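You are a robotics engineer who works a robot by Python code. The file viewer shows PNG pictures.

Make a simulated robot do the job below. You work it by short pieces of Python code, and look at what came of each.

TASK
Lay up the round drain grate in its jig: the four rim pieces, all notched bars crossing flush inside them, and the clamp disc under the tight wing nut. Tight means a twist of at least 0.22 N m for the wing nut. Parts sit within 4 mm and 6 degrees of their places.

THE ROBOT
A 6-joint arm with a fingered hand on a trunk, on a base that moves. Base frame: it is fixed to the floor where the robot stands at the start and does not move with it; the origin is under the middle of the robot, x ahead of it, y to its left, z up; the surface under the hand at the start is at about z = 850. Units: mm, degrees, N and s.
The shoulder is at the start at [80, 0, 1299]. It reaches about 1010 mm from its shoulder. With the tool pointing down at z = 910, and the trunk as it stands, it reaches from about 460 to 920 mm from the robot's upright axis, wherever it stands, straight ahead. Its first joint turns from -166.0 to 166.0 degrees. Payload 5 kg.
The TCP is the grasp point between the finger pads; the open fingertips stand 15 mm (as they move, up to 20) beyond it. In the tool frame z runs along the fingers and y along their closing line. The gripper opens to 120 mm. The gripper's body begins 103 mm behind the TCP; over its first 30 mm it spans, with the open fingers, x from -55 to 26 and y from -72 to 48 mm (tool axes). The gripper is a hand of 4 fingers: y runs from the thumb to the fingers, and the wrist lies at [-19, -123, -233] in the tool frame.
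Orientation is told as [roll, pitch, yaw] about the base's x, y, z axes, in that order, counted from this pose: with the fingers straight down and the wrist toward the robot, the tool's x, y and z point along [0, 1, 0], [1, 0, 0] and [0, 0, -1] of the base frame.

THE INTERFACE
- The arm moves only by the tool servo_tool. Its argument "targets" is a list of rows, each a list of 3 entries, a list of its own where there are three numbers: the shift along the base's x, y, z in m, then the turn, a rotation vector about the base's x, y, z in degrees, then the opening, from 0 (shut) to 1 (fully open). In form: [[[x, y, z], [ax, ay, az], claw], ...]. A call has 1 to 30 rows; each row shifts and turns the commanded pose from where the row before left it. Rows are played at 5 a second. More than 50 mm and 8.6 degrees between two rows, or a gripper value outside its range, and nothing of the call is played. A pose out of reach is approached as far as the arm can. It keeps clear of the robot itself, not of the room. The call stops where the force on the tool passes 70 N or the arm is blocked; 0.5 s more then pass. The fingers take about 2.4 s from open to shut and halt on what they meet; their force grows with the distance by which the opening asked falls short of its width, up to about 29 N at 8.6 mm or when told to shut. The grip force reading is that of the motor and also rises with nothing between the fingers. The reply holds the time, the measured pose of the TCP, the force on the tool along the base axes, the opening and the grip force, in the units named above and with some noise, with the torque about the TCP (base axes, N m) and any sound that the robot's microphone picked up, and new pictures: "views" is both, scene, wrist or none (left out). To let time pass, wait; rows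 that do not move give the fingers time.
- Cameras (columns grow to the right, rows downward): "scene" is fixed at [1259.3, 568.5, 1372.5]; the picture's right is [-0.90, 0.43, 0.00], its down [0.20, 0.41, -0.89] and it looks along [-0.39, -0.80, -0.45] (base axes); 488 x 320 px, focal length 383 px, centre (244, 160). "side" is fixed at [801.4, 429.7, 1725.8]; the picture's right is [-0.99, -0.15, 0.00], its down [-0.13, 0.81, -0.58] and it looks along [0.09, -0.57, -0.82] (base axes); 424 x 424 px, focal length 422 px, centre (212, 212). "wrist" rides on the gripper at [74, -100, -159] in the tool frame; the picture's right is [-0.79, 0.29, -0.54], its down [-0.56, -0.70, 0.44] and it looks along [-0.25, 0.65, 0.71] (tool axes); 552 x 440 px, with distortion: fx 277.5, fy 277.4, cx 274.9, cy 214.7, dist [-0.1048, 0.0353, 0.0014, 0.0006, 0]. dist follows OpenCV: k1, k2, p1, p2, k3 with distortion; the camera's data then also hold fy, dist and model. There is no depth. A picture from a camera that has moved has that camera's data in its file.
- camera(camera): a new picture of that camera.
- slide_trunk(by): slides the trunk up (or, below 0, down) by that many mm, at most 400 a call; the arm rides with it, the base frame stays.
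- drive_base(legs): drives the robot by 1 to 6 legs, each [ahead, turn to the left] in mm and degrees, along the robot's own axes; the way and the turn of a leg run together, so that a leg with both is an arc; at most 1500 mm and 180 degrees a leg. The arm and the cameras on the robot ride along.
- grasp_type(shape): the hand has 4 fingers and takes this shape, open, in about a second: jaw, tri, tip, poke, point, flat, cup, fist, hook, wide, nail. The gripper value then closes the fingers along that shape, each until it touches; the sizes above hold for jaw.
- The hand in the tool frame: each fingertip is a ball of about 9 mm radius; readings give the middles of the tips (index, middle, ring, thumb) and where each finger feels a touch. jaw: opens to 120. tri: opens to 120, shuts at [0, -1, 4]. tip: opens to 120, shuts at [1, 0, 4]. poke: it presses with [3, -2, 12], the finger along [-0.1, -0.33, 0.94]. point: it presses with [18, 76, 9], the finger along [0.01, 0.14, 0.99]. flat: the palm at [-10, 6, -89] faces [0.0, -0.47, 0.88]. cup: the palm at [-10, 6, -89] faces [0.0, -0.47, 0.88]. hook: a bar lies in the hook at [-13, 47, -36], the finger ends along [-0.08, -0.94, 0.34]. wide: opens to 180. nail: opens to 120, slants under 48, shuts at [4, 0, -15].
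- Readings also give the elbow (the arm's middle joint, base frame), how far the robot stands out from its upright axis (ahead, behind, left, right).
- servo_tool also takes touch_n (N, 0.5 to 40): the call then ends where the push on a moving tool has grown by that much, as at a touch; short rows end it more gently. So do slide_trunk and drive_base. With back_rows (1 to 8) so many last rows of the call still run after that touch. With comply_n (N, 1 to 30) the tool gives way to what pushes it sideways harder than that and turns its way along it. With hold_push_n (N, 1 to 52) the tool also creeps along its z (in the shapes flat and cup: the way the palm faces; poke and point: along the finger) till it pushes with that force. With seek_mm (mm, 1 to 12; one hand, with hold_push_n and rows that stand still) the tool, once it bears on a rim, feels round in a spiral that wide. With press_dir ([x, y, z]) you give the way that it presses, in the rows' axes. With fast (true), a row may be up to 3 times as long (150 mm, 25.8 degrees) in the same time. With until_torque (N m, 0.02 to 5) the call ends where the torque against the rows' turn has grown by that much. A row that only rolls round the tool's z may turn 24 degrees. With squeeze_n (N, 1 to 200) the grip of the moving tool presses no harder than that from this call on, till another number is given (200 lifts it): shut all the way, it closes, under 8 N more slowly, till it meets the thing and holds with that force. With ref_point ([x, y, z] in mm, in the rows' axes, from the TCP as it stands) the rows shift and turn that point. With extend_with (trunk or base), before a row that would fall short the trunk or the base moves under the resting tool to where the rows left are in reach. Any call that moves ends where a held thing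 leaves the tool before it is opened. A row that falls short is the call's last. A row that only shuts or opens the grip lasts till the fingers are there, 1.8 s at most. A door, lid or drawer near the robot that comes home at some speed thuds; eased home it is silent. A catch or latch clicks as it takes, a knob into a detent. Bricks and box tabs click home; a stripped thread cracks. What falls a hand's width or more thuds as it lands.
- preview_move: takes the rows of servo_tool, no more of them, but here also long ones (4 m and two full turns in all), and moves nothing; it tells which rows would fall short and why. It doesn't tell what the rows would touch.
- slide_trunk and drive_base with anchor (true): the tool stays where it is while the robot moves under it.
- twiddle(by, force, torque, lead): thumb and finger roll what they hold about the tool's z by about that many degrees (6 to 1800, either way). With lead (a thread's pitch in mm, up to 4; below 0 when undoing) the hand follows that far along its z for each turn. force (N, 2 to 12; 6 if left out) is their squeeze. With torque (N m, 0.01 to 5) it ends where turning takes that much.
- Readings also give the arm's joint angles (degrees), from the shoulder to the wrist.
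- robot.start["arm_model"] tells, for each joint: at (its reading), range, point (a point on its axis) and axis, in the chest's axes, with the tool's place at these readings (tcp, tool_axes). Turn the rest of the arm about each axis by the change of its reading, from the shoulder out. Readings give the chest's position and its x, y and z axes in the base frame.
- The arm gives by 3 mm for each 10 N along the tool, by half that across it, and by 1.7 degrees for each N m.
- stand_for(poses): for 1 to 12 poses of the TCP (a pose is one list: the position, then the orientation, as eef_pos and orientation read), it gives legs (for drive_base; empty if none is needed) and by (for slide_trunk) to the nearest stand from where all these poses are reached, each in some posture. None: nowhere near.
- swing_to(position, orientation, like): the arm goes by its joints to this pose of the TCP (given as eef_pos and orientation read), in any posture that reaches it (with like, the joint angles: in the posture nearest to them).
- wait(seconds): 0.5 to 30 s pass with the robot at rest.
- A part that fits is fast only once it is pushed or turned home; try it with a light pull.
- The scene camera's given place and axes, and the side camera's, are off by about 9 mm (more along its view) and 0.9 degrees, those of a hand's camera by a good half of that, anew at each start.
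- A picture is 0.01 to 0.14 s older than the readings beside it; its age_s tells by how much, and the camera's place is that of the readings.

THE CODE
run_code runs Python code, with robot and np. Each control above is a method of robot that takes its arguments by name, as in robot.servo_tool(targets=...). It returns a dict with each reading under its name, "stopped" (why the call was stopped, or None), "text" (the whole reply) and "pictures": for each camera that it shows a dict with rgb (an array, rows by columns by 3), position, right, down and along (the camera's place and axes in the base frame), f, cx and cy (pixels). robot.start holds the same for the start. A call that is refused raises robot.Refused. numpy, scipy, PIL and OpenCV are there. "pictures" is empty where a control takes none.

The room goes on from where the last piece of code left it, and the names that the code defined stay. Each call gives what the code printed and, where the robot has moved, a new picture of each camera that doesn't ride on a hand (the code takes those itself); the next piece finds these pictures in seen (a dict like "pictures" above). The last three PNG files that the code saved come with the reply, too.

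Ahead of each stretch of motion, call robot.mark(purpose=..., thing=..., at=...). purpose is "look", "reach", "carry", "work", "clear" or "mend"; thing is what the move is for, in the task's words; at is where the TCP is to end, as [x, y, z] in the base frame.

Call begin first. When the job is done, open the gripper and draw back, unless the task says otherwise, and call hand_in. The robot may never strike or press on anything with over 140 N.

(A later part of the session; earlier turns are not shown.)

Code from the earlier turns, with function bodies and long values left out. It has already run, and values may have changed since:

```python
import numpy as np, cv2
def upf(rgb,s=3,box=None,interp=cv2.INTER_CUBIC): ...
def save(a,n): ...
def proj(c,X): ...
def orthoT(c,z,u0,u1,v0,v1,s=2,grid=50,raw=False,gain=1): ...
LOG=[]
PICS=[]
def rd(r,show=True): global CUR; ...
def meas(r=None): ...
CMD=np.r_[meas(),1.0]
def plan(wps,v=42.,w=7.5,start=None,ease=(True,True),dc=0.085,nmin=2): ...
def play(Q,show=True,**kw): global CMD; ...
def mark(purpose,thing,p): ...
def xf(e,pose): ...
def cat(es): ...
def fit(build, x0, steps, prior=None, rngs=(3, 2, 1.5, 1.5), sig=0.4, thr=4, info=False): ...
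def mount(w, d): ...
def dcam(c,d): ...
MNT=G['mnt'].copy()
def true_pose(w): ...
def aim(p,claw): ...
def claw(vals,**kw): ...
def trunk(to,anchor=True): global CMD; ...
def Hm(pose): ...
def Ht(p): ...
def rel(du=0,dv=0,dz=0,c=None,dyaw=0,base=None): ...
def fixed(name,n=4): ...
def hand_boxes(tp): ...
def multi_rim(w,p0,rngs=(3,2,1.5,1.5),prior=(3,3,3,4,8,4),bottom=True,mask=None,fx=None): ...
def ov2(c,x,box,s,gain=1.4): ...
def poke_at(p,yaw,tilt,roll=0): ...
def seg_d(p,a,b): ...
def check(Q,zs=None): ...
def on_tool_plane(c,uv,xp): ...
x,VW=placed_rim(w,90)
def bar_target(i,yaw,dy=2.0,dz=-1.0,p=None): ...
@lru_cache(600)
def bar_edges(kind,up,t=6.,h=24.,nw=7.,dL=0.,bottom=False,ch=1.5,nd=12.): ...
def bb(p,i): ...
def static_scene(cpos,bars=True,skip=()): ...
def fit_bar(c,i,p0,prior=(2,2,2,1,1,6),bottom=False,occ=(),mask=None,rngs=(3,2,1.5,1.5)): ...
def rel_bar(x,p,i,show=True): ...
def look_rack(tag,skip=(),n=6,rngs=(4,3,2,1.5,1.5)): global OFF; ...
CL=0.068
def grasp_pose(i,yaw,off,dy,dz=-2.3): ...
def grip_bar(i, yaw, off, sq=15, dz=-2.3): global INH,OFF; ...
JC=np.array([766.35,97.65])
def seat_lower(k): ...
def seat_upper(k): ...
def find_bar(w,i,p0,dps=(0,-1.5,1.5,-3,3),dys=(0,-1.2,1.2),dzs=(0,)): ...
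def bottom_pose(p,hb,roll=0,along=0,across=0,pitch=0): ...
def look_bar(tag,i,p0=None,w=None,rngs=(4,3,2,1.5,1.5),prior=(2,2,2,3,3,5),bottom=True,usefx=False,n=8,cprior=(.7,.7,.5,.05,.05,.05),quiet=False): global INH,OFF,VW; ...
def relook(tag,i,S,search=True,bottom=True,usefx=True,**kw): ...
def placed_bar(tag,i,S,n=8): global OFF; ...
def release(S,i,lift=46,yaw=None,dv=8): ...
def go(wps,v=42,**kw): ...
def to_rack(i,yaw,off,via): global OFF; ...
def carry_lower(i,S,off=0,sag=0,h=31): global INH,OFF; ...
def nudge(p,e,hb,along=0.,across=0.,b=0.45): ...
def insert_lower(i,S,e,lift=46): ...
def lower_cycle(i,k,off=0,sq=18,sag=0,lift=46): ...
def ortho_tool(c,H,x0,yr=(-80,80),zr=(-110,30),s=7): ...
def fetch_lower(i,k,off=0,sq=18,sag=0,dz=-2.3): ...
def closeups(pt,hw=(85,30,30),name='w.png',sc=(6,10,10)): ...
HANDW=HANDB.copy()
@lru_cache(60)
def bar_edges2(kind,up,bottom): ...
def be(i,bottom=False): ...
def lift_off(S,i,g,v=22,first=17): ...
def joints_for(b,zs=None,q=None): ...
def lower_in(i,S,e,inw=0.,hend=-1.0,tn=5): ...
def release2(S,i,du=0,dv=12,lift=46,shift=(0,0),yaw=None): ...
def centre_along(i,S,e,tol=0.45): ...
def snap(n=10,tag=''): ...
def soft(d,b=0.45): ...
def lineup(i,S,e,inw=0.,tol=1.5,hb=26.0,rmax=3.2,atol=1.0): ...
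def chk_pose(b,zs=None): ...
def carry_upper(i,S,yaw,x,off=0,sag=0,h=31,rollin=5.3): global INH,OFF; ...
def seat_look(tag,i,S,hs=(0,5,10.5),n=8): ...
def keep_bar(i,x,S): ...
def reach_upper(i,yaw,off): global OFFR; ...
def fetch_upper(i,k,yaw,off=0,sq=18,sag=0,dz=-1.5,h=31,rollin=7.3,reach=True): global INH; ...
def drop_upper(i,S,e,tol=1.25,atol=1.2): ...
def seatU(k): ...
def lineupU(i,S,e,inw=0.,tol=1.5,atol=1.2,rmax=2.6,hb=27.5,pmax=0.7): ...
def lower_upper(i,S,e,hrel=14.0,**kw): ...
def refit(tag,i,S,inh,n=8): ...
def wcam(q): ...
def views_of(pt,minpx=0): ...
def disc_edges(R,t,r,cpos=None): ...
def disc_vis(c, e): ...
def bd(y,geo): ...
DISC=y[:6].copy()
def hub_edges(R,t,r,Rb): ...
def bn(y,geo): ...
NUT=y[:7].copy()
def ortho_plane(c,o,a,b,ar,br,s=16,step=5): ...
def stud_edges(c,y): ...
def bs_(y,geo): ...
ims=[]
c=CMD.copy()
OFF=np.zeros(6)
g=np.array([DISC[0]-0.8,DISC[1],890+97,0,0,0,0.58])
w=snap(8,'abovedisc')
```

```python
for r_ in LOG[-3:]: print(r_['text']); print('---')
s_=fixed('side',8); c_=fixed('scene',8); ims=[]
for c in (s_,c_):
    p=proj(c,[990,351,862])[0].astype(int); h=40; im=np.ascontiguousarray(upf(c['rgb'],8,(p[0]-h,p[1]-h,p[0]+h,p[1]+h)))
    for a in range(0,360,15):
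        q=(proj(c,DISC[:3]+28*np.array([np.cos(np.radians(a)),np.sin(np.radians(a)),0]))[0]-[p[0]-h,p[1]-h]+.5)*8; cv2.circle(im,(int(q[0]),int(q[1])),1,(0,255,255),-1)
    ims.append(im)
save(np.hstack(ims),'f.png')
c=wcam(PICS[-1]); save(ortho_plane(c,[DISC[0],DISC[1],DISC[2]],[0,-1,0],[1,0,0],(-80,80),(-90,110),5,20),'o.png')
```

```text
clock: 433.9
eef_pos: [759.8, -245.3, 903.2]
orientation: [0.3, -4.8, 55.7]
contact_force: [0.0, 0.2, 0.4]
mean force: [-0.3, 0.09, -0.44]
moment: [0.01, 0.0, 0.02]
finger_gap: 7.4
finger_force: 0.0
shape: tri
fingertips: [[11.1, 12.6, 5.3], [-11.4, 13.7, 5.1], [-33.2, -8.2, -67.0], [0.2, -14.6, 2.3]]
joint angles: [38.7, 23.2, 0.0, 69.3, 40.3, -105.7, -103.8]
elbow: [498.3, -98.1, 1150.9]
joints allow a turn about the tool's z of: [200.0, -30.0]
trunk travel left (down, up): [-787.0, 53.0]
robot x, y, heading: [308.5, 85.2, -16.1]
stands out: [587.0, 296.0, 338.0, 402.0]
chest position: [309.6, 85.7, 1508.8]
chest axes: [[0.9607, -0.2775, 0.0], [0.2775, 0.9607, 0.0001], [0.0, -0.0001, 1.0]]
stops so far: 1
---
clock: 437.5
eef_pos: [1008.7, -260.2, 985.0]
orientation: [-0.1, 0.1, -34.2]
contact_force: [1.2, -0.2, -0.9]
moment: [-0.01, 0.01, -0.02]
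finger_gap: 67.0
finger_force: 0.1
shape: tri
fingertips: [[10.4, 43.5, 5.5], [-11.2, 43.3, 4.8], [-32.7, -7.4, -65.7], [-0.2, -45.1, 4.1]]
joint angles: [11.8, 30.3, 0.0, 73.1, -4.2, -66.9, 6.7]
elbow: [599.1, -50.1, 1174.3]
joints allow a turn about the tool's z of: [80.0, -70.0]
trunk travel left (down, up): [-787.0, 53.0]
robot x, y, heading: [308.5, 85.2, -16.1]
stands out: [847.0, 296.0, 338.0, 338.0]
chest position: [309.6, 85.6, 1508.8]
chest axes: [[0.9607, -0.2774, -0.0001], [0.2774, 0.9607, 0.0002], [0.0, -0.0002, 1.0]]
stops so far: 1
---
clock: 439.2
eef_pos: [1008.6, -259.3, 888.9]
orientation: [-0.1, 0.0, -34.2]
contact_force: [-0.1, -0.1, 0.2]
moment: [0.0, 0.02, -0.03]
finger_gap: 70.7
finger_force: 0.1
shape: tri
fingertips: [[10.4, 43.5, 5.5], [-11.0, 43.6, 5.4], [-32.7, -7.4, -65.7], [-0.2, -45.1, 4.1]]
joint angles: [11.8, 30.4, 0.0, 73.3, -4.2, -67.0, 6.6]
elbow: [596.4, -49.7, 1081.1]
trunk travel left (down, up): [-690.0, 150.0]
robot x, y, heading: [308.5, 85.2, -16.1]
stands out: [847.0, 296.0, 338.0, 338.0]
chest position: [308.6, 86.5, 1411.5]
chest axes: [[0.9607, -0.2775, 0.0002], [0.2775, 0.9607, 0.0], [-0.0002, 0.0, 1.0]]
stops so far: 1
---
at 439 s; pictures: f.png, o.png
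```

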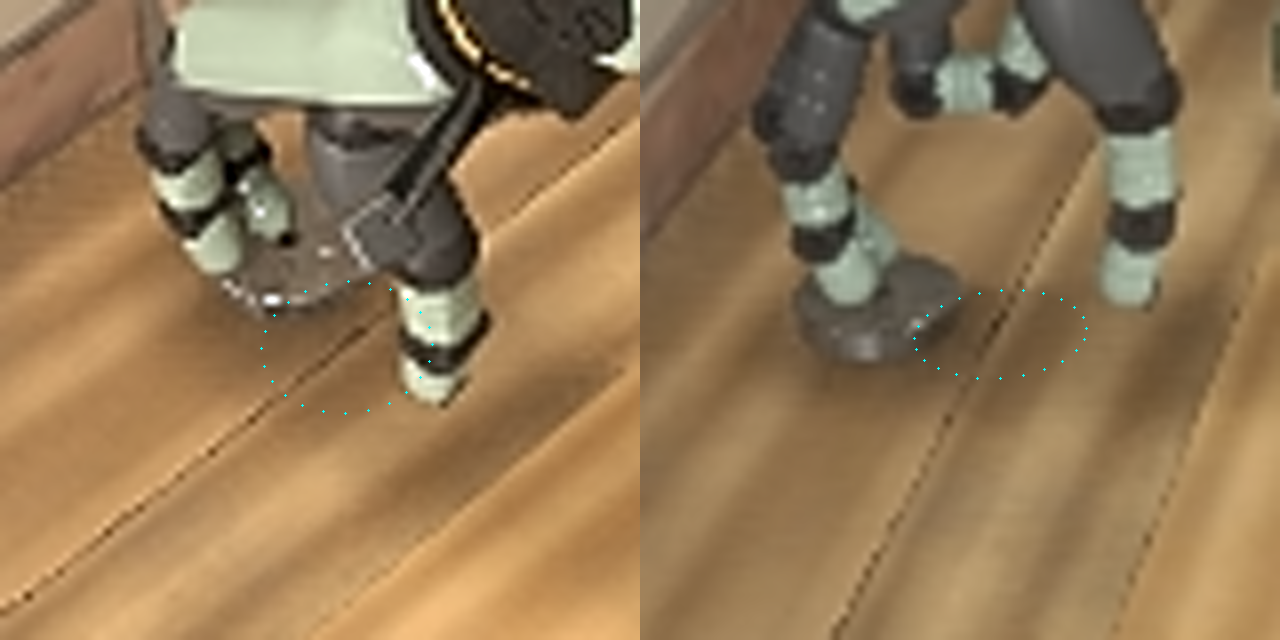

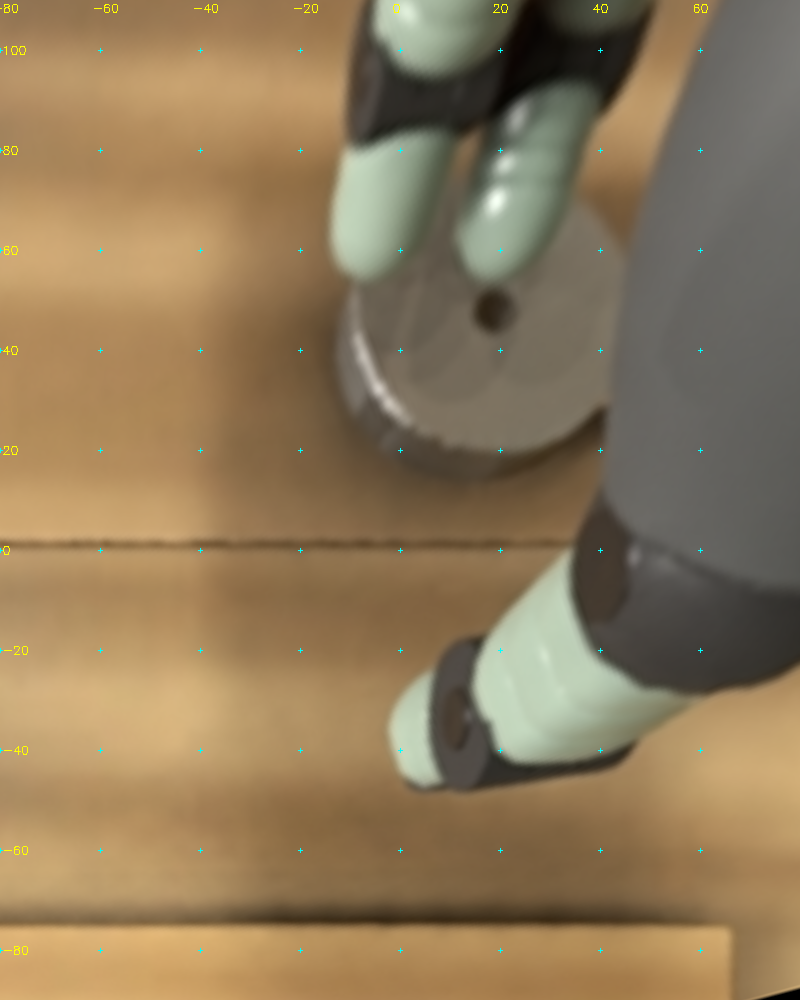

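```python
def hand_mask_open(w):
    # bright green or dark grey hand pixels are hard to tell from steel, so use the fingers' places
    tp=true_pose(w); H=Ht(tp); c=mount(w,MNT); m=np.zeros(HANDW.shape,np.uint8)
    f=np.array(w['tips'],float)
    chains=[[(f[0],10),(f[0]+[0,11,-14],11),(f[0]+[2,16,-38],12),([13,36,-95],13)],[(f[1],10),(f[1]+[0,16,-12],11),(f[1]+[0,26,-36],12),([-13,40,-100],13)],[(f[3],11),(f[3]+[0,-8,-24],13),(f[3]+[0,-10,-50],16),([-2,-38,-85],22),([-2,-35,-115],24)]]
    for ch in chains:
        for (a,ra),(b,rb) in zip(ch[:-1],ch[1:]):
            for t in np.linspace(0,1,12):
                P=(H@np.r_[np.array(a,float)*(1-t)+np.array(b,float)*t,1])[:3]; d=np.linalg.norm(P-c['position']); p=proj(c,P)[0]
                cv2.circle(m,(int(round(p[0])),int(round(p[1]))),int(round(277*(ra*(1-t)+rb*t)/d)),1,-1)
    return m.astype(bool)
def look_disc(tag,p0,prior=(3,3,.4,.2,.2),usefx=True,rngs=(5,3,2,1.5,1.5),n=8,static=False):
    global VW,OFF
    w=snap(n,tag); c0=mount(w,MNT); mk=hand_mask_open(w); tp=true_pose(w); ed=disc_edges(27.94,9.3,4.2)
    fx=[fixed('side',4),fixed('scene',4)] if usefx else []; hb=hand_boxes(tp)
    es,bs=static_scene(c0['position']) if static else (None,[])
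    def b(y,geo):
        e=xf(ed,[y[0],y[1],y[2],0,y[3],y[4]]); bx=[(np.array(y[:3])-[0,0,5],np.eye(3),(25,25,3))] if geo else None
        return [(dcam(c0,y[5:11]),cat([e,es]) if static else e,(bs if static else []) if geo else None,mk|(HANDW&(np.arange(552)[None,:]>335)))]+[(dcam(c,np.r_[y[11+3*k:14+3*k],0,0,0]),e,hb if geo else None,None) for k,c in enumerate(fx)]
    y,st=fit(b,np.r_[p0,np.zeros(6+3*len(fx))],0.02,list(prior)+[.7,.7,.5,.05,.05,.05]+[.5]*(3*len(fx)),rngs=rngs,thr=4)
    VW=b(y,True); w['dc']=y[5:11]; tp[:3]+=y[5:8]; w['tp']=tp; OFF=tp-CMD[:6]; ih=np.linalg.inv(Ht(tp))@Hm([y[0],y[1],y[2],0,y[3],y[4]])
    print(tag,'disc',y[:5].round(2),'n',st['n'],'med %.2f'%st['med'],'cam',y[5:8].round(2),'in tool',ih[:3,3].round(2),'axis in tool',ih[:3,2].round(3))
    return y[:5],tp,ih
d,tp,ih=look_disc('abovedisc',[DISC[0]+47.5,DISC[1]-18.5,DISC[2],0,0]); closeups(d,hw=(50,25,25),sc=(10,10,10))
# jig and nut in the fixed cameras
for nm in ('side','scene'):
    c=fixed(nm,6); es,bs=static_scene(c['position']); hb=hand_boxes(tp)
    yy,st=fit(lambda y,geo:[(dcam(c,np.r_[y,0,0,0]),es,bs+hb if geo else None,None)],np.zeros(3),0.02,[3,3,1],rngs=(3,2,1.5),thr=4); print(nm,yy.round(2),st['n'],round(st['med'],2))
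ims=[]
for c in (fixed('side',12),fixed('scene',12)):
    p=proj(c,[940,674,862])[0].astype(int); h=16; ims.append(upf(c['rgb'],12,(p[0]-h,p[1]-h,p[0]+h,p[1]+h)))
save(np.hstack(ims),'n2.png')
```

```text
abovedisc disc [1027.43  331.72  861.55   -0.02   -0.03] n 187 med 0.27 cam [ 0.11 -0.18 -0.06] in tool [-20.68  46.69  28.01] axis in tool [-0.    -0.001 -1.   ]
side [-0.07 -0.21  0.03] 146 0.27
scene [-0.26  0.29 -0.13] 829 0.33
at 439 s; pictures: w.png, f.png, n2.png
```

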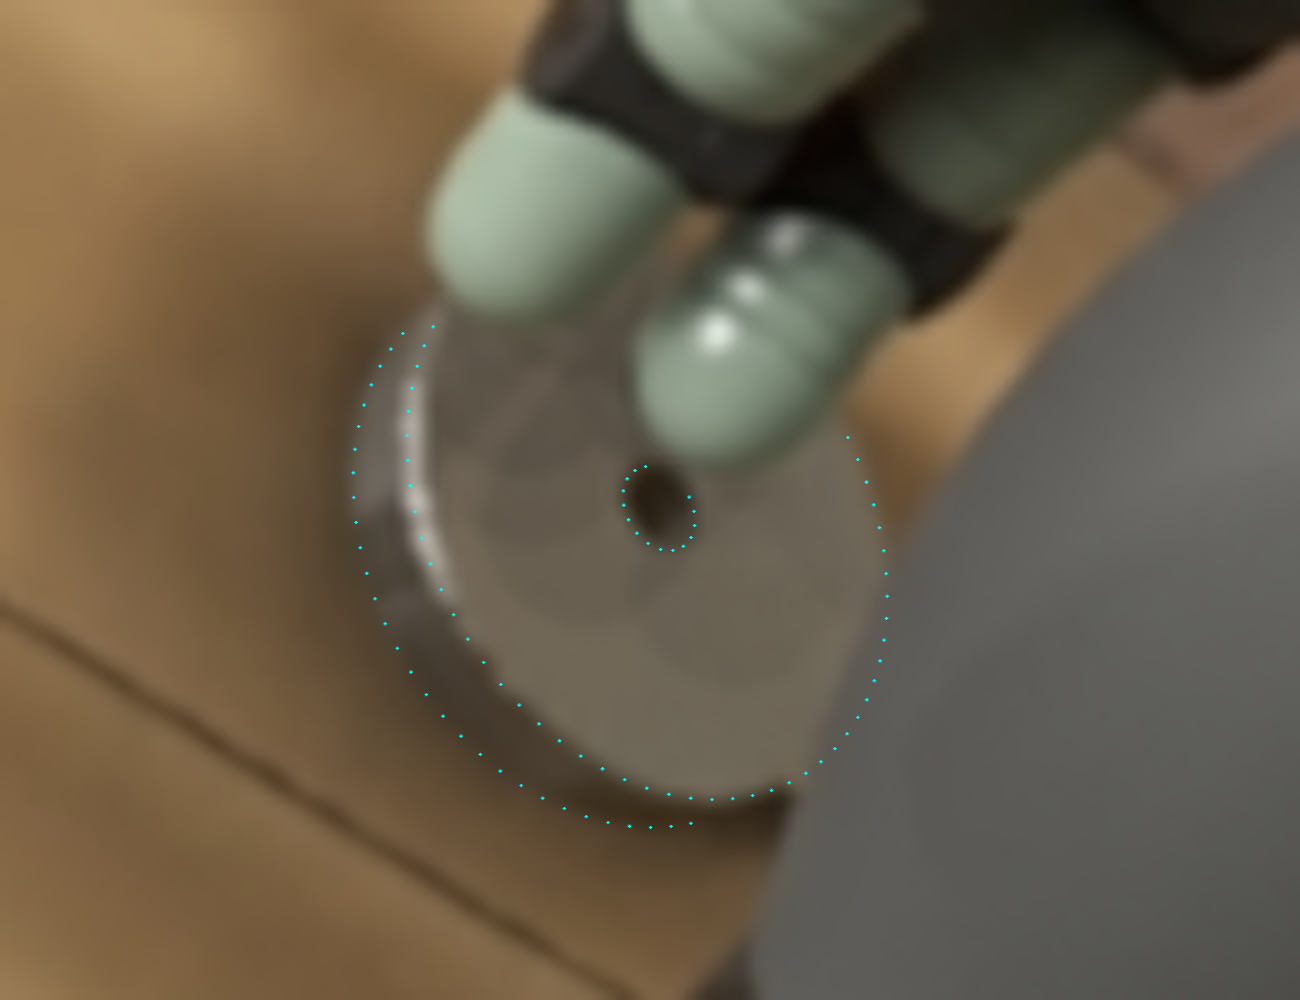

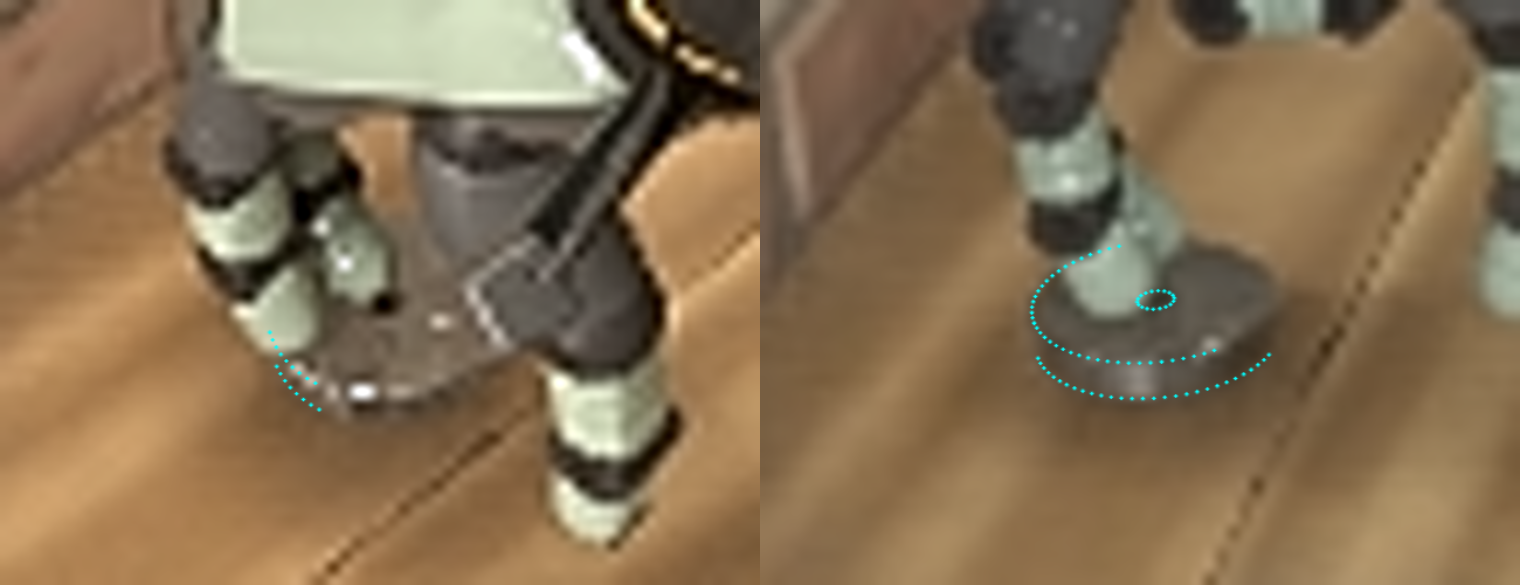

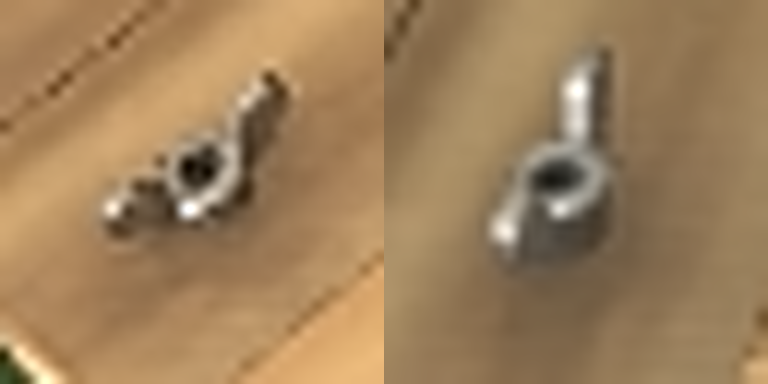

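```python
DISC2=d.copy(); g=aim([d[0]-0.6,d[1],881,0,0,0],0.58); mark('reach','clamp disc',rel(0,0,-14,base=g))
r=go([rel(-6,2.5,7,base=g),g],v=18,touch_n=5); print(r['stopped'])
d,tp,ih=look_disc('overdisc',d,usefx=False); closeups(d,hw=(70,25,25),sc=(7,10,10)); print(tp,CUR['fingertips'])
```

```text
n 6 q4min 59 q6min -67 arm-over-bench 130 fan 310 err 0.0
None
overdisc disc [1028.17  332.61  861.58   -0.04   -0.08] n 105 med 0.27 cam [-0.04 -0.05 -0.05] in tool [ 1.98  0.11 18.  ] axis in tool [ 0.002 -0.005 -1.   ]
[1028.1282228   330.60066604  879.57487609   -0.07838765   -0.22675973    0.06523056] [[10.4, 43.5, 5.5], [-11.0, 43.6, 5.4], [-32.7, -7.4, -65.7], [-0.2, -45.1, 4.1]]
at 442 s; pictures: scene, side, w.png
```

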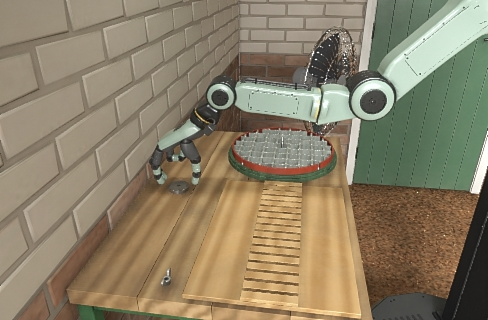

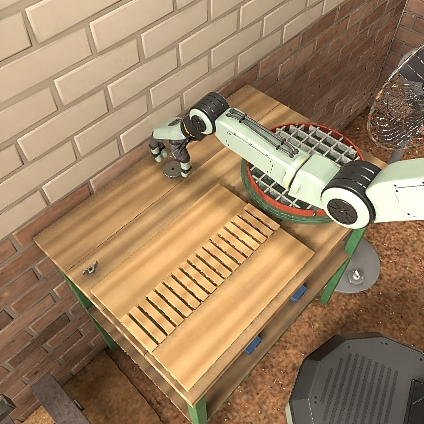

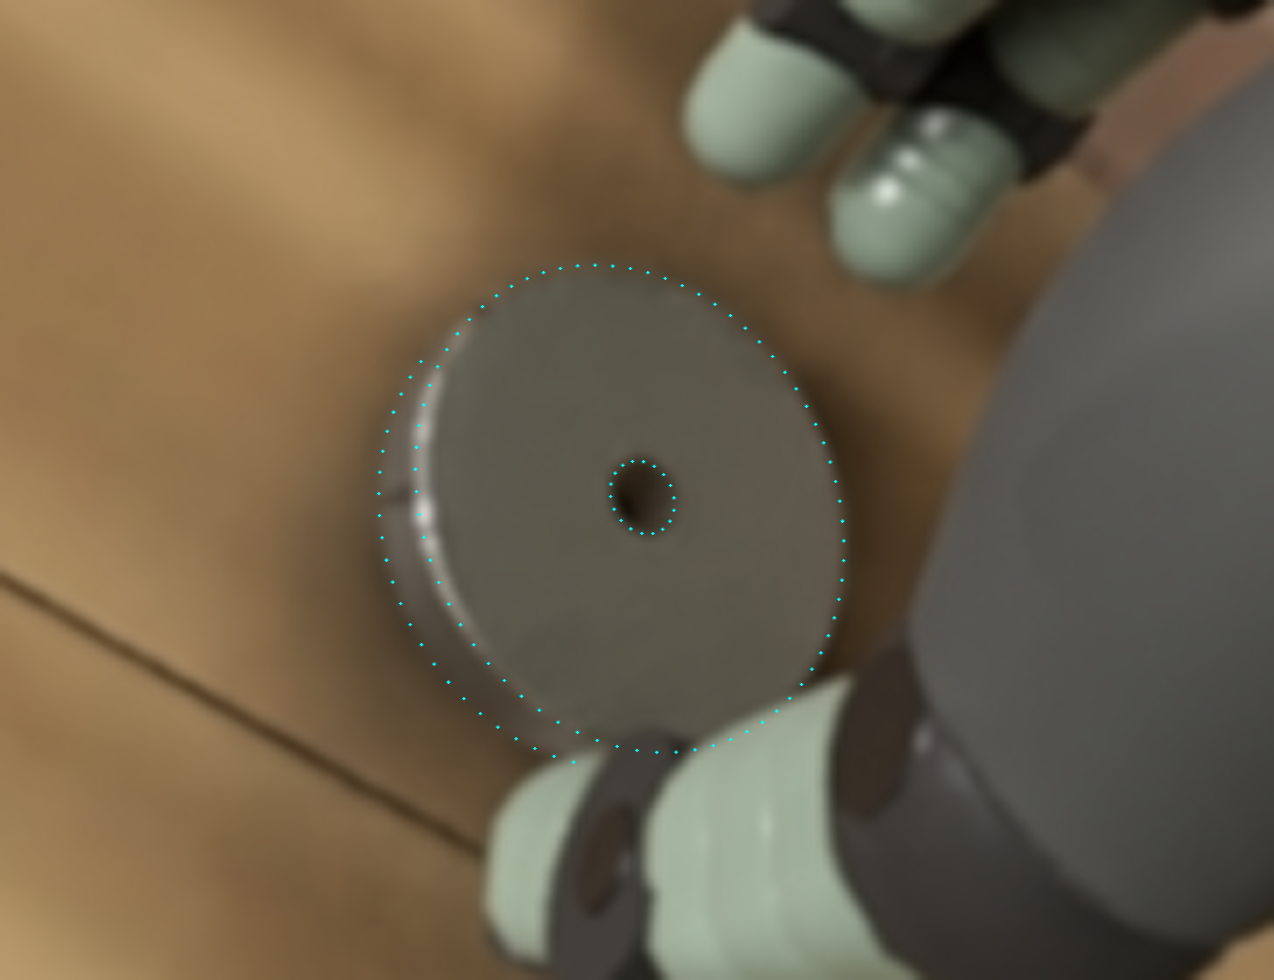

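```python
g1=rel(0.3,1.6,-7); g2=rel(0.3,1.6,-15.5)
r=play(plan([g1,g2],v=2.6,nmin=3,ease=(True,False)),touch_n=3.0)
d,tp,ih=look_disc('atdisc',d,usefx=False); closeups(d,hw=(70,25,25),sc=(7,10,10)); print(tp,CUR['fingertips'])
```

```text
t 444.4 pose [1027.18, 331.43, 865.9, -0.05, -0.0, -0.1] err [1.38, -0.04, -0.04, -0.08, -0.02, -0.14] F [0.2, 0.0, 0.6] M [-0.0, -0.05, 0.0] gap 70.7 ff 0.1 tips [10.4, 43.5, 5.5] [-0.2, -45.1, 4.1] ['touch: [-, [-15.5, 42.6, 15.0], -, -]', "stopped in row 8: the force on the tool changed by as much as was asked; the commanded pose now lies on the row's line, as far along as the tool got"]
atdisc disc [1027.72  331.21  861.65   -0.07   -0.11] n 93 med 0.22 cam [ 0.02  0.08 -0.12] in tool [-0.9   0.35  3.43] axis in tool [-0.001 -0.    -1.   ]
[1027.36862173  332.12414256  865.07761074   -0.11324673    0.04852563   -0.16360982] [[10.4, 43.5, 5.5], [-11.0, 43.6, 5.4], [-32.7, -7.4, -65.7], [-0.2, -45.1, 4.1]]
at 444 s; pictures: scene, side, w.png
```

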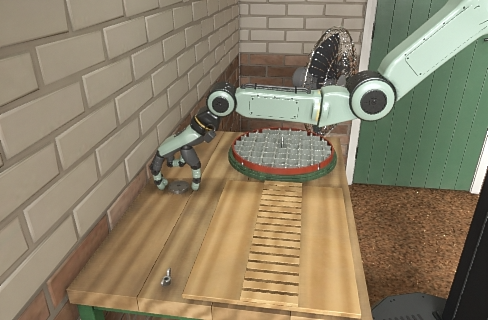

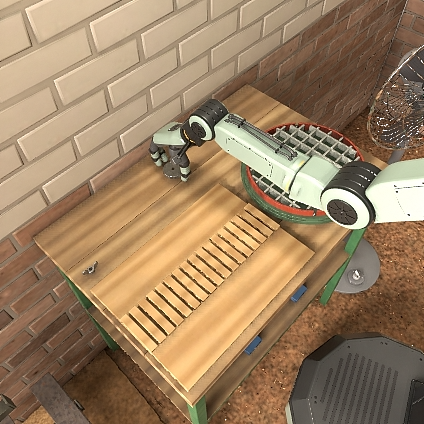

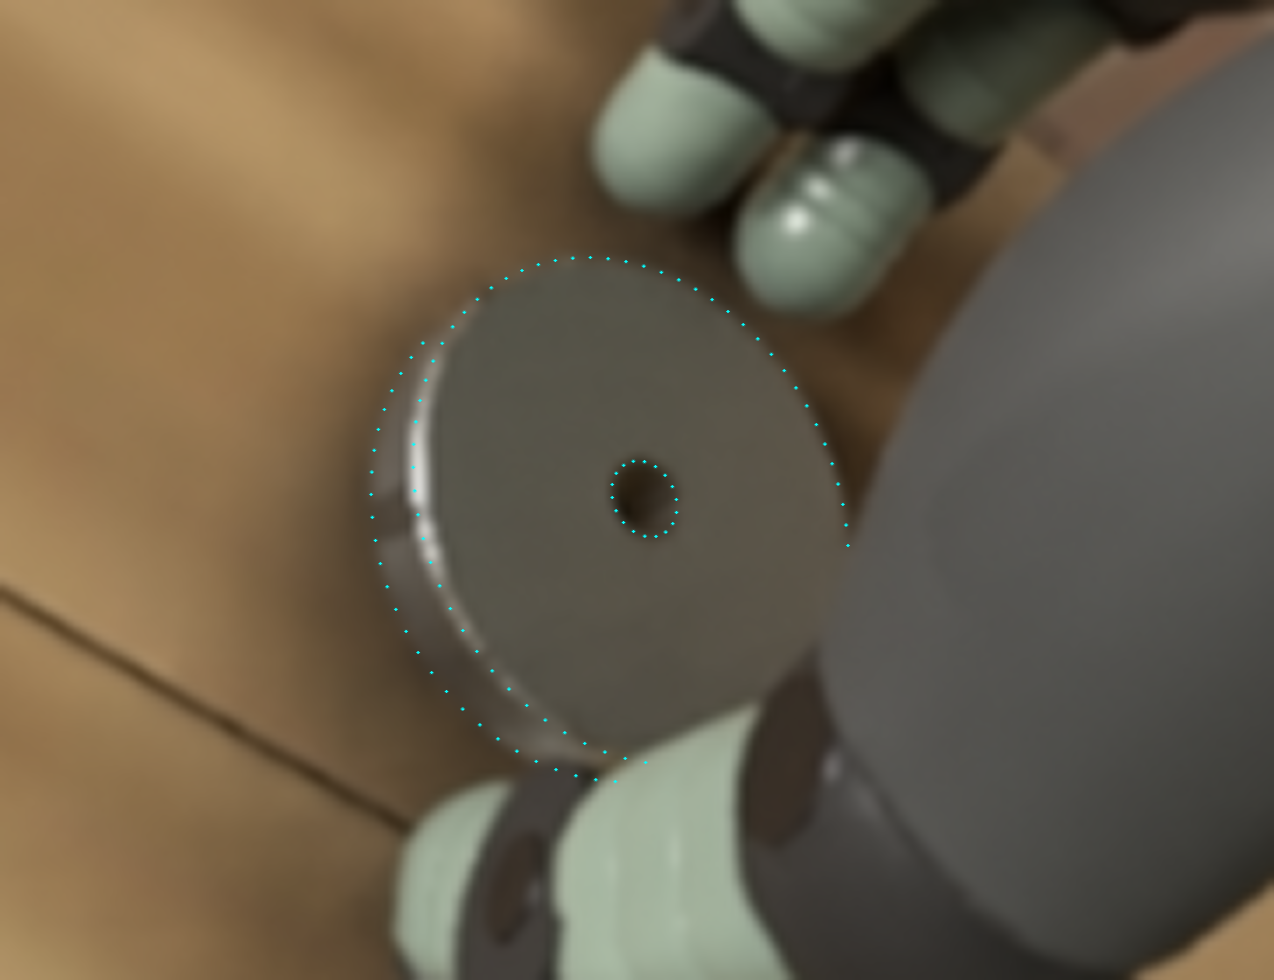

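```python
r=claw([0.48,0.0,0.0,0.0],squeeze_n=14)
d,tp,ih=look_disc('gripdisc',d,prior=(2,2,.7,2,2),usefx=False); closeups(d,hw=(70,25,25),sc=(7,10,10)); print(tp,CUR['fingertips'])
```

```text
t 446.5 pose [1027.66, 331.27, 866.1, -0.05, -0.1, -0.1] err [0.47, -0.16, 0.2, 0.0, -0.1, 0.0] F [1.9, -0.4, 1.3] M [0.02, 0.0, -0.02] gap 48.1 ff 13.8 tips [11.9, 33.8, 4.6] [-0.2, -32.9, 2.7] ['mean force: [-0.03, -0.24, 0.82]', 'touch: [[10.6, 28.0, 6.2], [-8.3, 28.7, 4.6], -, [1.2, -25.5, 6.0]]']
gripdisc disc [1028.97  332.28  861.71   -0.36   -1.31] n 66 med 0.24 cam [-0.15 -0.13 -0.03] in tool [-0.72  1.92  4.1 ] axis in tool [ 0.021 -0.009 -1.   ]
[1027.06558581  333.01304802  865.81279337   -0.1020025    -0.16951239   -0.10712505] [[11.9, 33.8, 4.6], [-11.4, 34.7, 3.4], [-33.1, -7.1, -75.8], [-0.2, -32.9, 2.7]]
at 446 s; pictures: scene, side, w.png
```

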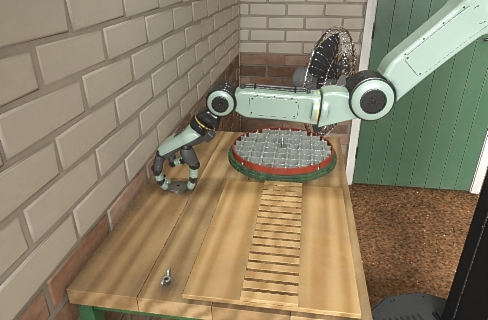

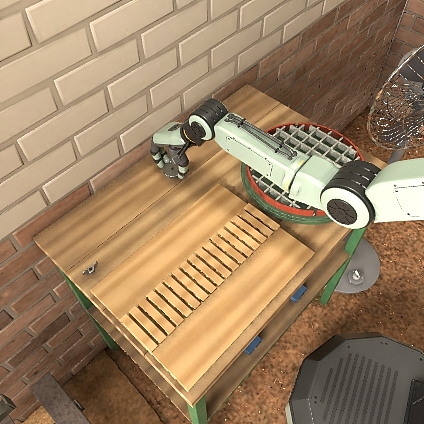

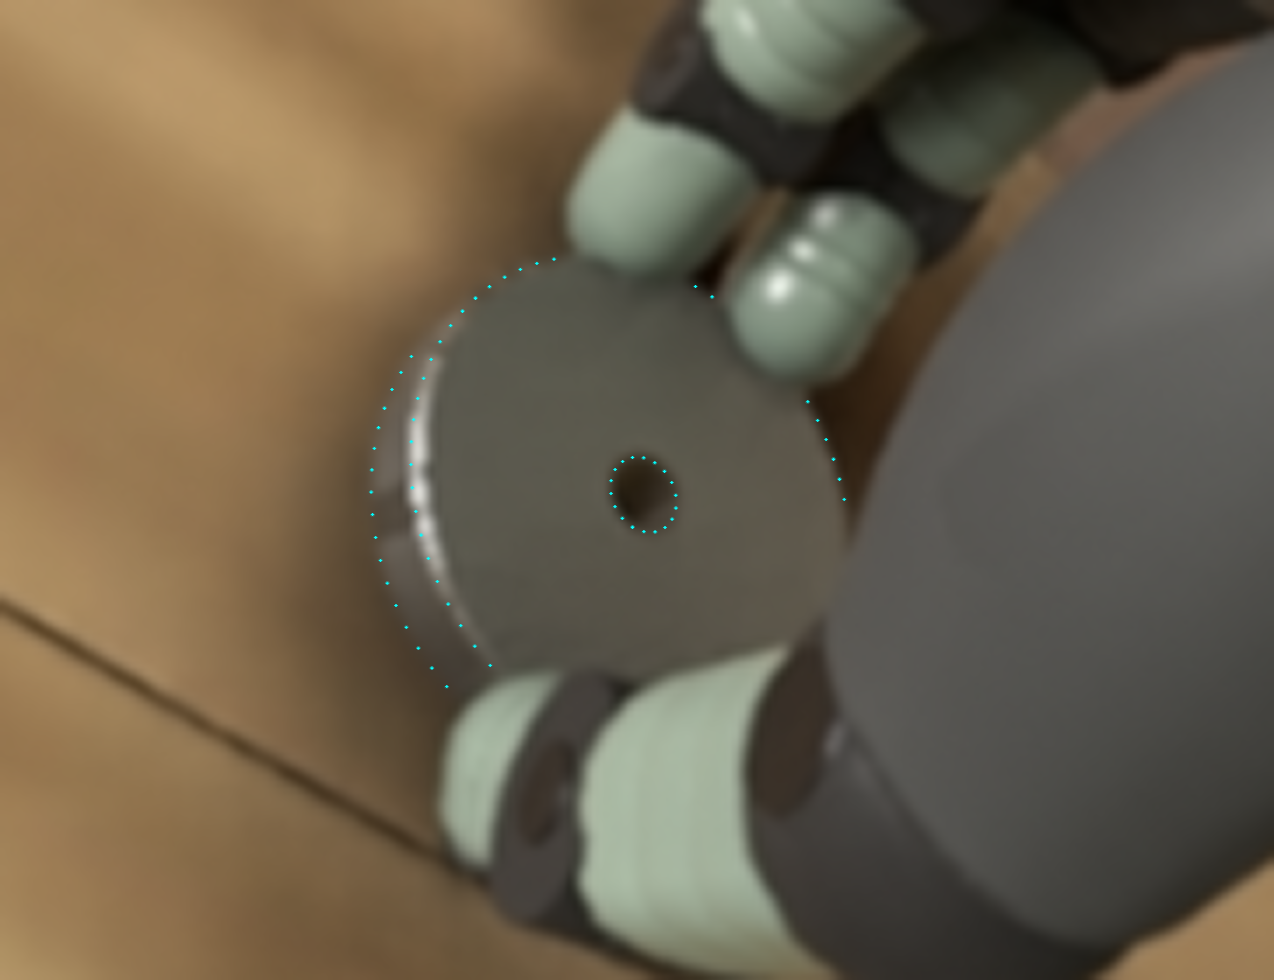

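```python
mark('carry','clamp disc',[JC[0],JC[1],905])
r=play(plan([rel(0,0,14)],v=6,nmin=3))
p0=(Ht(true_pose(snap(1,'tmp')))@ih)[:3,3]; PICS.pop()
d,tp,ih=look_disc('liftdisc',[*p0,0,0],prior=(2,2,2,4,4),usefx=True); closeups(d,hw=(70,25,25),sc=(7,10,10)); print(tp,CUR['fingertips'])
```

```text
t 448.0 pose [1028.9, 332.11, 879.7, -0.05, -0.1, -0.1] err [1.71, 0.68, -0.2, 0.0, -0.1, 0.0] F [-0.1, -0.2, -1.2] M [-0.01, 0.03, 0.0] gap 38.1 ff 14.1 tips [11.6, 28.0, 4.1] [-0.3, -26.9, 2.7] ['touch: [[11.3, 22.2, 5.0], [-10.0, 22.4, 5.6], -, [-1.3, -29.6, 13.2]]']
liftdisc disc [1029.77  329.99  876.2    -2.21   -5.59] n 128 med 0.43 cam [-0.07  0.1  -0.01] in tool [-2.51  0.22  4.74] axis in tool [ 0.096 -0.039 -0.995]
[1029.55884329  332.50315311  880.93198808   -0.14417861   -0.0314338    -0.07476553] [[11.6, 28.0, 4.1], [-12.2, 27.9, 4.3], [-33.2, -5.1, -77.5], [-0.3, -26.9, 2.7]]
at 448 s; pictures: scene, side, w.png, f.png
```

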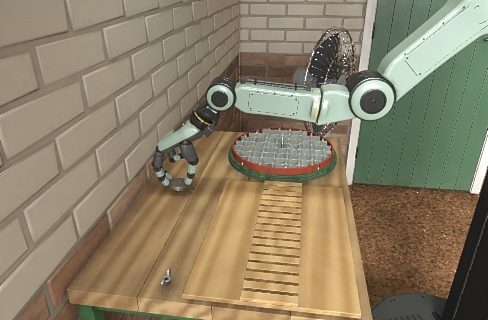

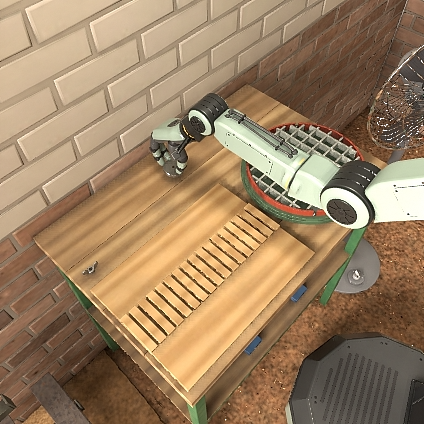

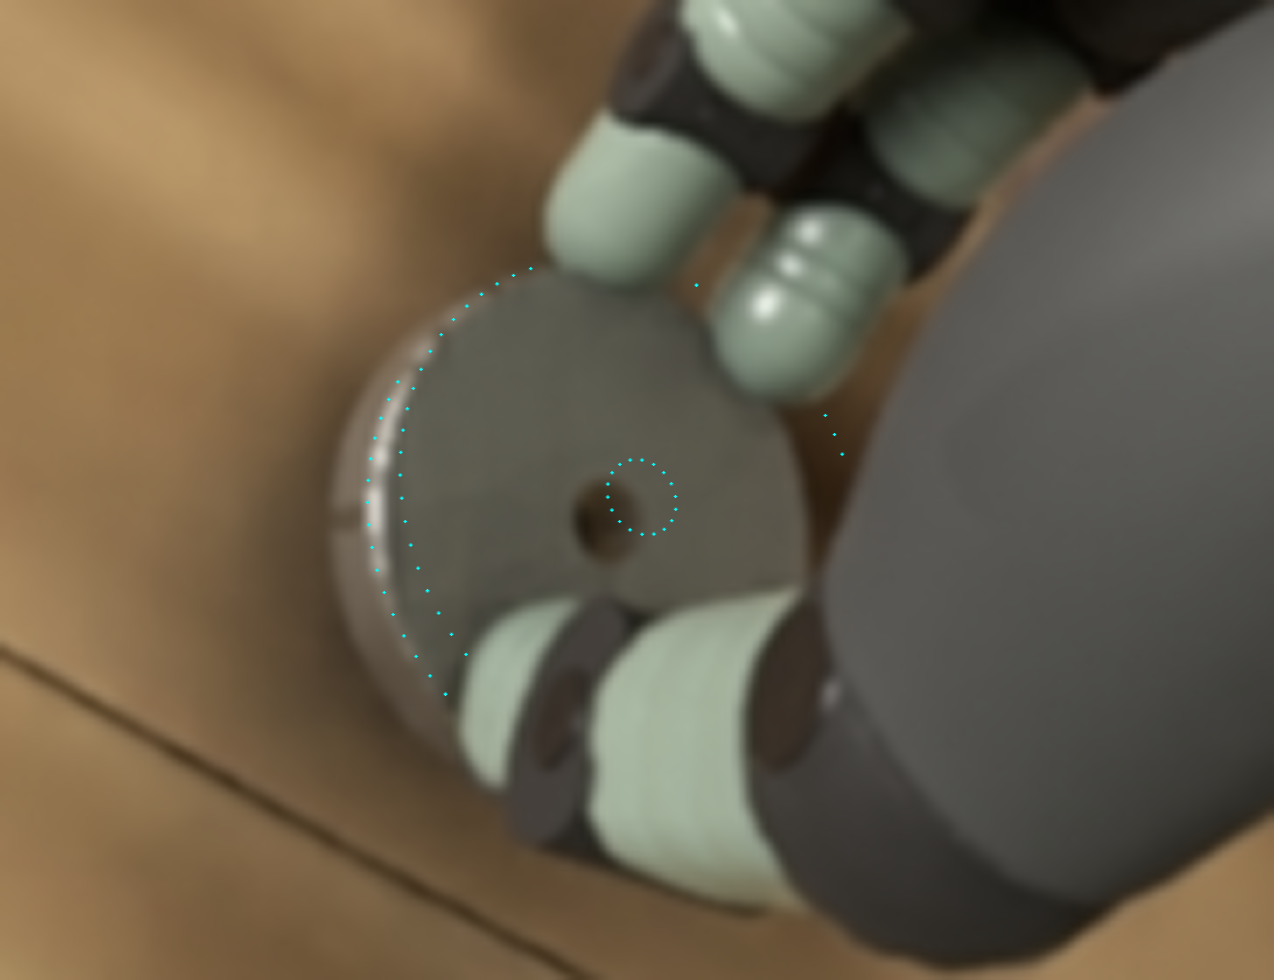

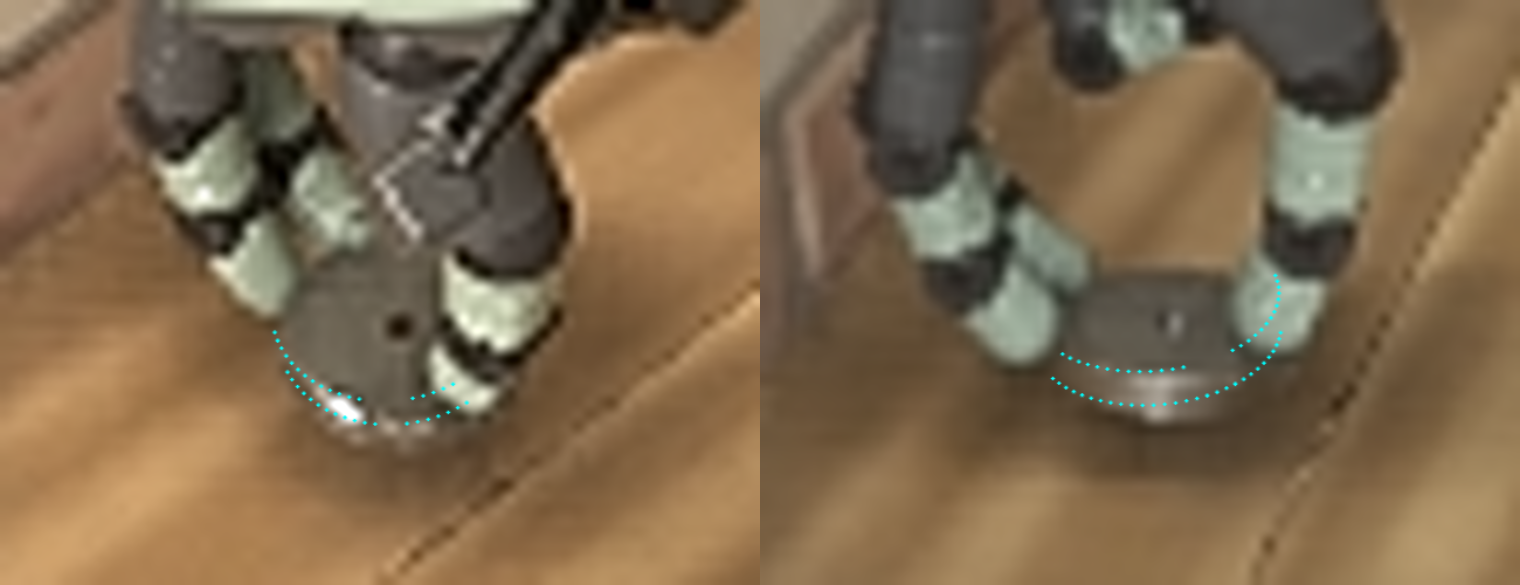

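```python
best=None
for pitch in (-8,-12,-16):
    dd,tp,ih2=look_disc('liftdisc',[1026.5,332.3,871,pitch,0],prior=(3,3,3,5,5),usefx=True,rngs=(6,4,3,2,1.5,1.5))
closeups(dd,hw=(70,25,25),sc=(7,10,10))
e_=xf(disc_edges(27.94,9.3,4.2),[dd[0],dd[1],dd[2],0,dd[3],dd[4]]); print(e_['P'][:,2].min(),e_['P'][e_['k']==2][:,2].max())
```

```text
liftdisc disc [1026.35  331.46  873.79   -8.02    1.02] n 174 med 0.26 cam [ 0.01 -0.31  0.01] in tool [-0.63 -3.29  7.17] axis in tool [-0.02 -0.14 -0.99]
liftdisc disc [1026.44  331.44  873.71   -8.86    1.32] n 177 med 0.26 cam [ 0.02 -0.3   0.02] in tool [-0.65 -3.2   7.25] axis in tool [-0.025 -0.155 -0.988]
liftdisc disc [1026.52  331.42  873.6   -10.15    1.75] n 175 med 0.23 cam [-0.01 -0.29 -0.01] in tool [-0.69 -3.09  7.34] axis in tool [-0.032 -0.177 -0.984]
859.4547572408625 869.4496181091885
at 448 s; pictures: w.png, f.png
```

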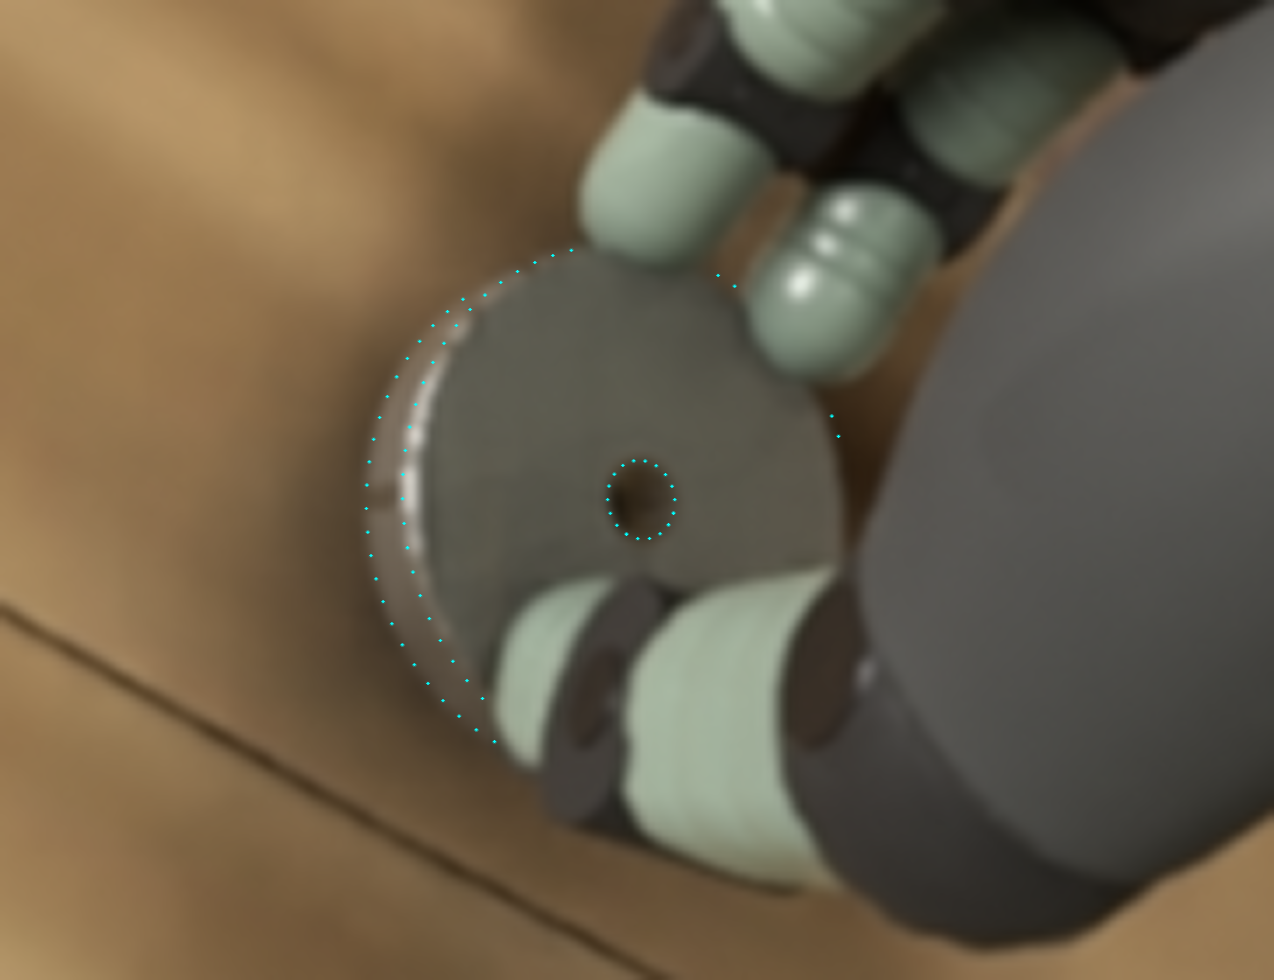

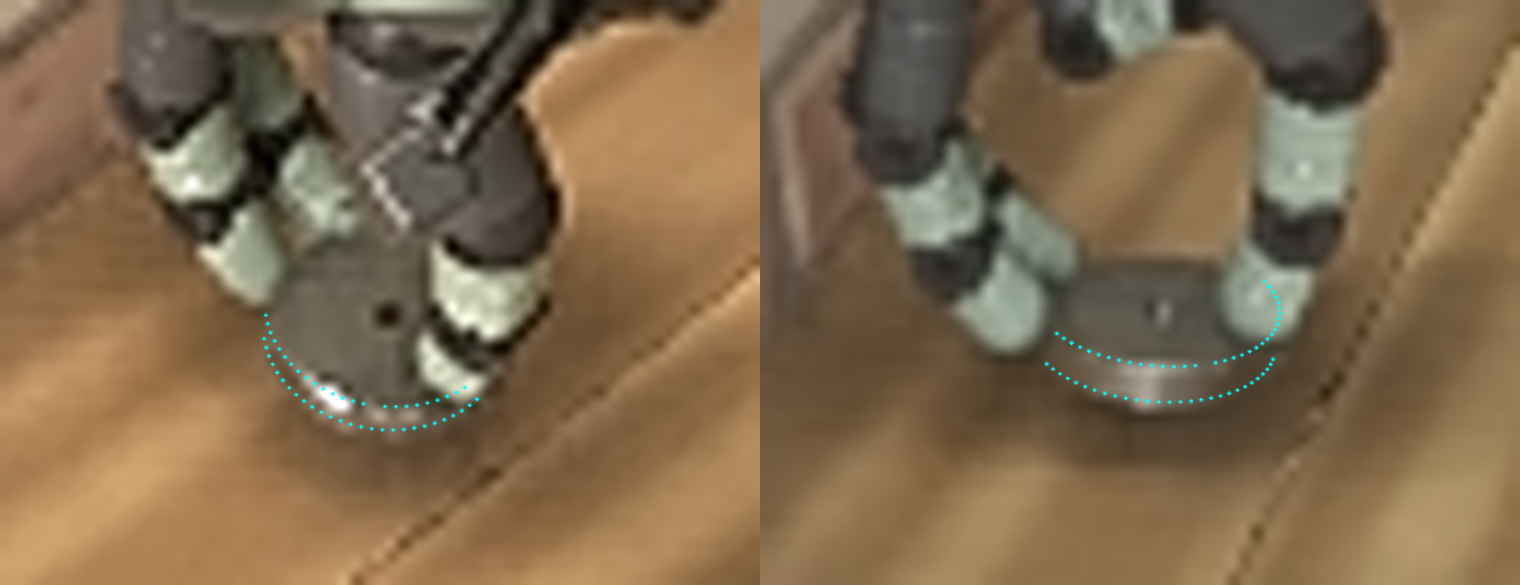

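```python
w0=PICS[-1]; r=rd(robot.wait(seconds=2.0),False); print(r['text'])
dd2,tp,ih3=look_disc('holddisc',dd,prior=(3,3,3,5,5),usefx=True,rngs=(3,2,1.5,1.5))
w1=PICS[-1]; box=(215,200,335,320)
save(np.hstack([upf(w0['rgb'],6,box),upf(np.abs(np.asarray(w1['rgb'],float)-w0['rgb'])*6,6,box)]),'w.png')
c=fixed('scene',30); H=Ht(tp); save(ortho_tool(c,H,0,yr=(-55,55),zr=(-40,35),s=12),'h.png')
```

```text
clock: 450.0
eef_pos: [1037.9, -302.8, 879.6]
orientation: [-0.1, 0.1, -34.2]
contact_force: [-0.4, -0.3, -2.0]
mean force: [0.02, 0.05, -1.91]
moment: [-0.04, -0.02, 0.01]
finger_gap: 37.6
finger_force: 13.9
shape: tri
fingertips: [[11.5, 28.0, 2.8], [-12.4, 27.2, 4.2], [-33.2, -5.1, -77.5], [-0.8, -27.5, 3.0]]
touch: [[10.1, 22.0, 5.1], [-6.9, 23.9, 11.7], -, [0.3, -30.2, 13.6]]
joint angles: [14.1, 38.0, 0.0, 58.3, -2.9, -59.6, 4.6]
elbow: [629.7, -77.4, 1115.0]
trunk travel left (down, up): [-691.0, 149.0]
robot x, y, heading: [308.5, 85.2, -16.1]
stands out: [877.0, 296.0, 338.0, 338.0]
chest position: [310.2, 85.5, 1411.2]
chest axes: [[0.9607, -0.2775, -0.0003], [0.2775, 0.9607, 0.0001], [0.0003, -0.0002, 1.0]]
stops so far: 1
holddisc disc [1026.3   331.49  872.74   -5.29   13.05] n 179 med 0.23 cam [-0.18 -0.4   0.03] in tool [-0.5  -3.1   8.21] axis in tool [-0.227 -0.09  -0.97 ]
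at 450 s; pictures: scene, side, w.png, h.png
```

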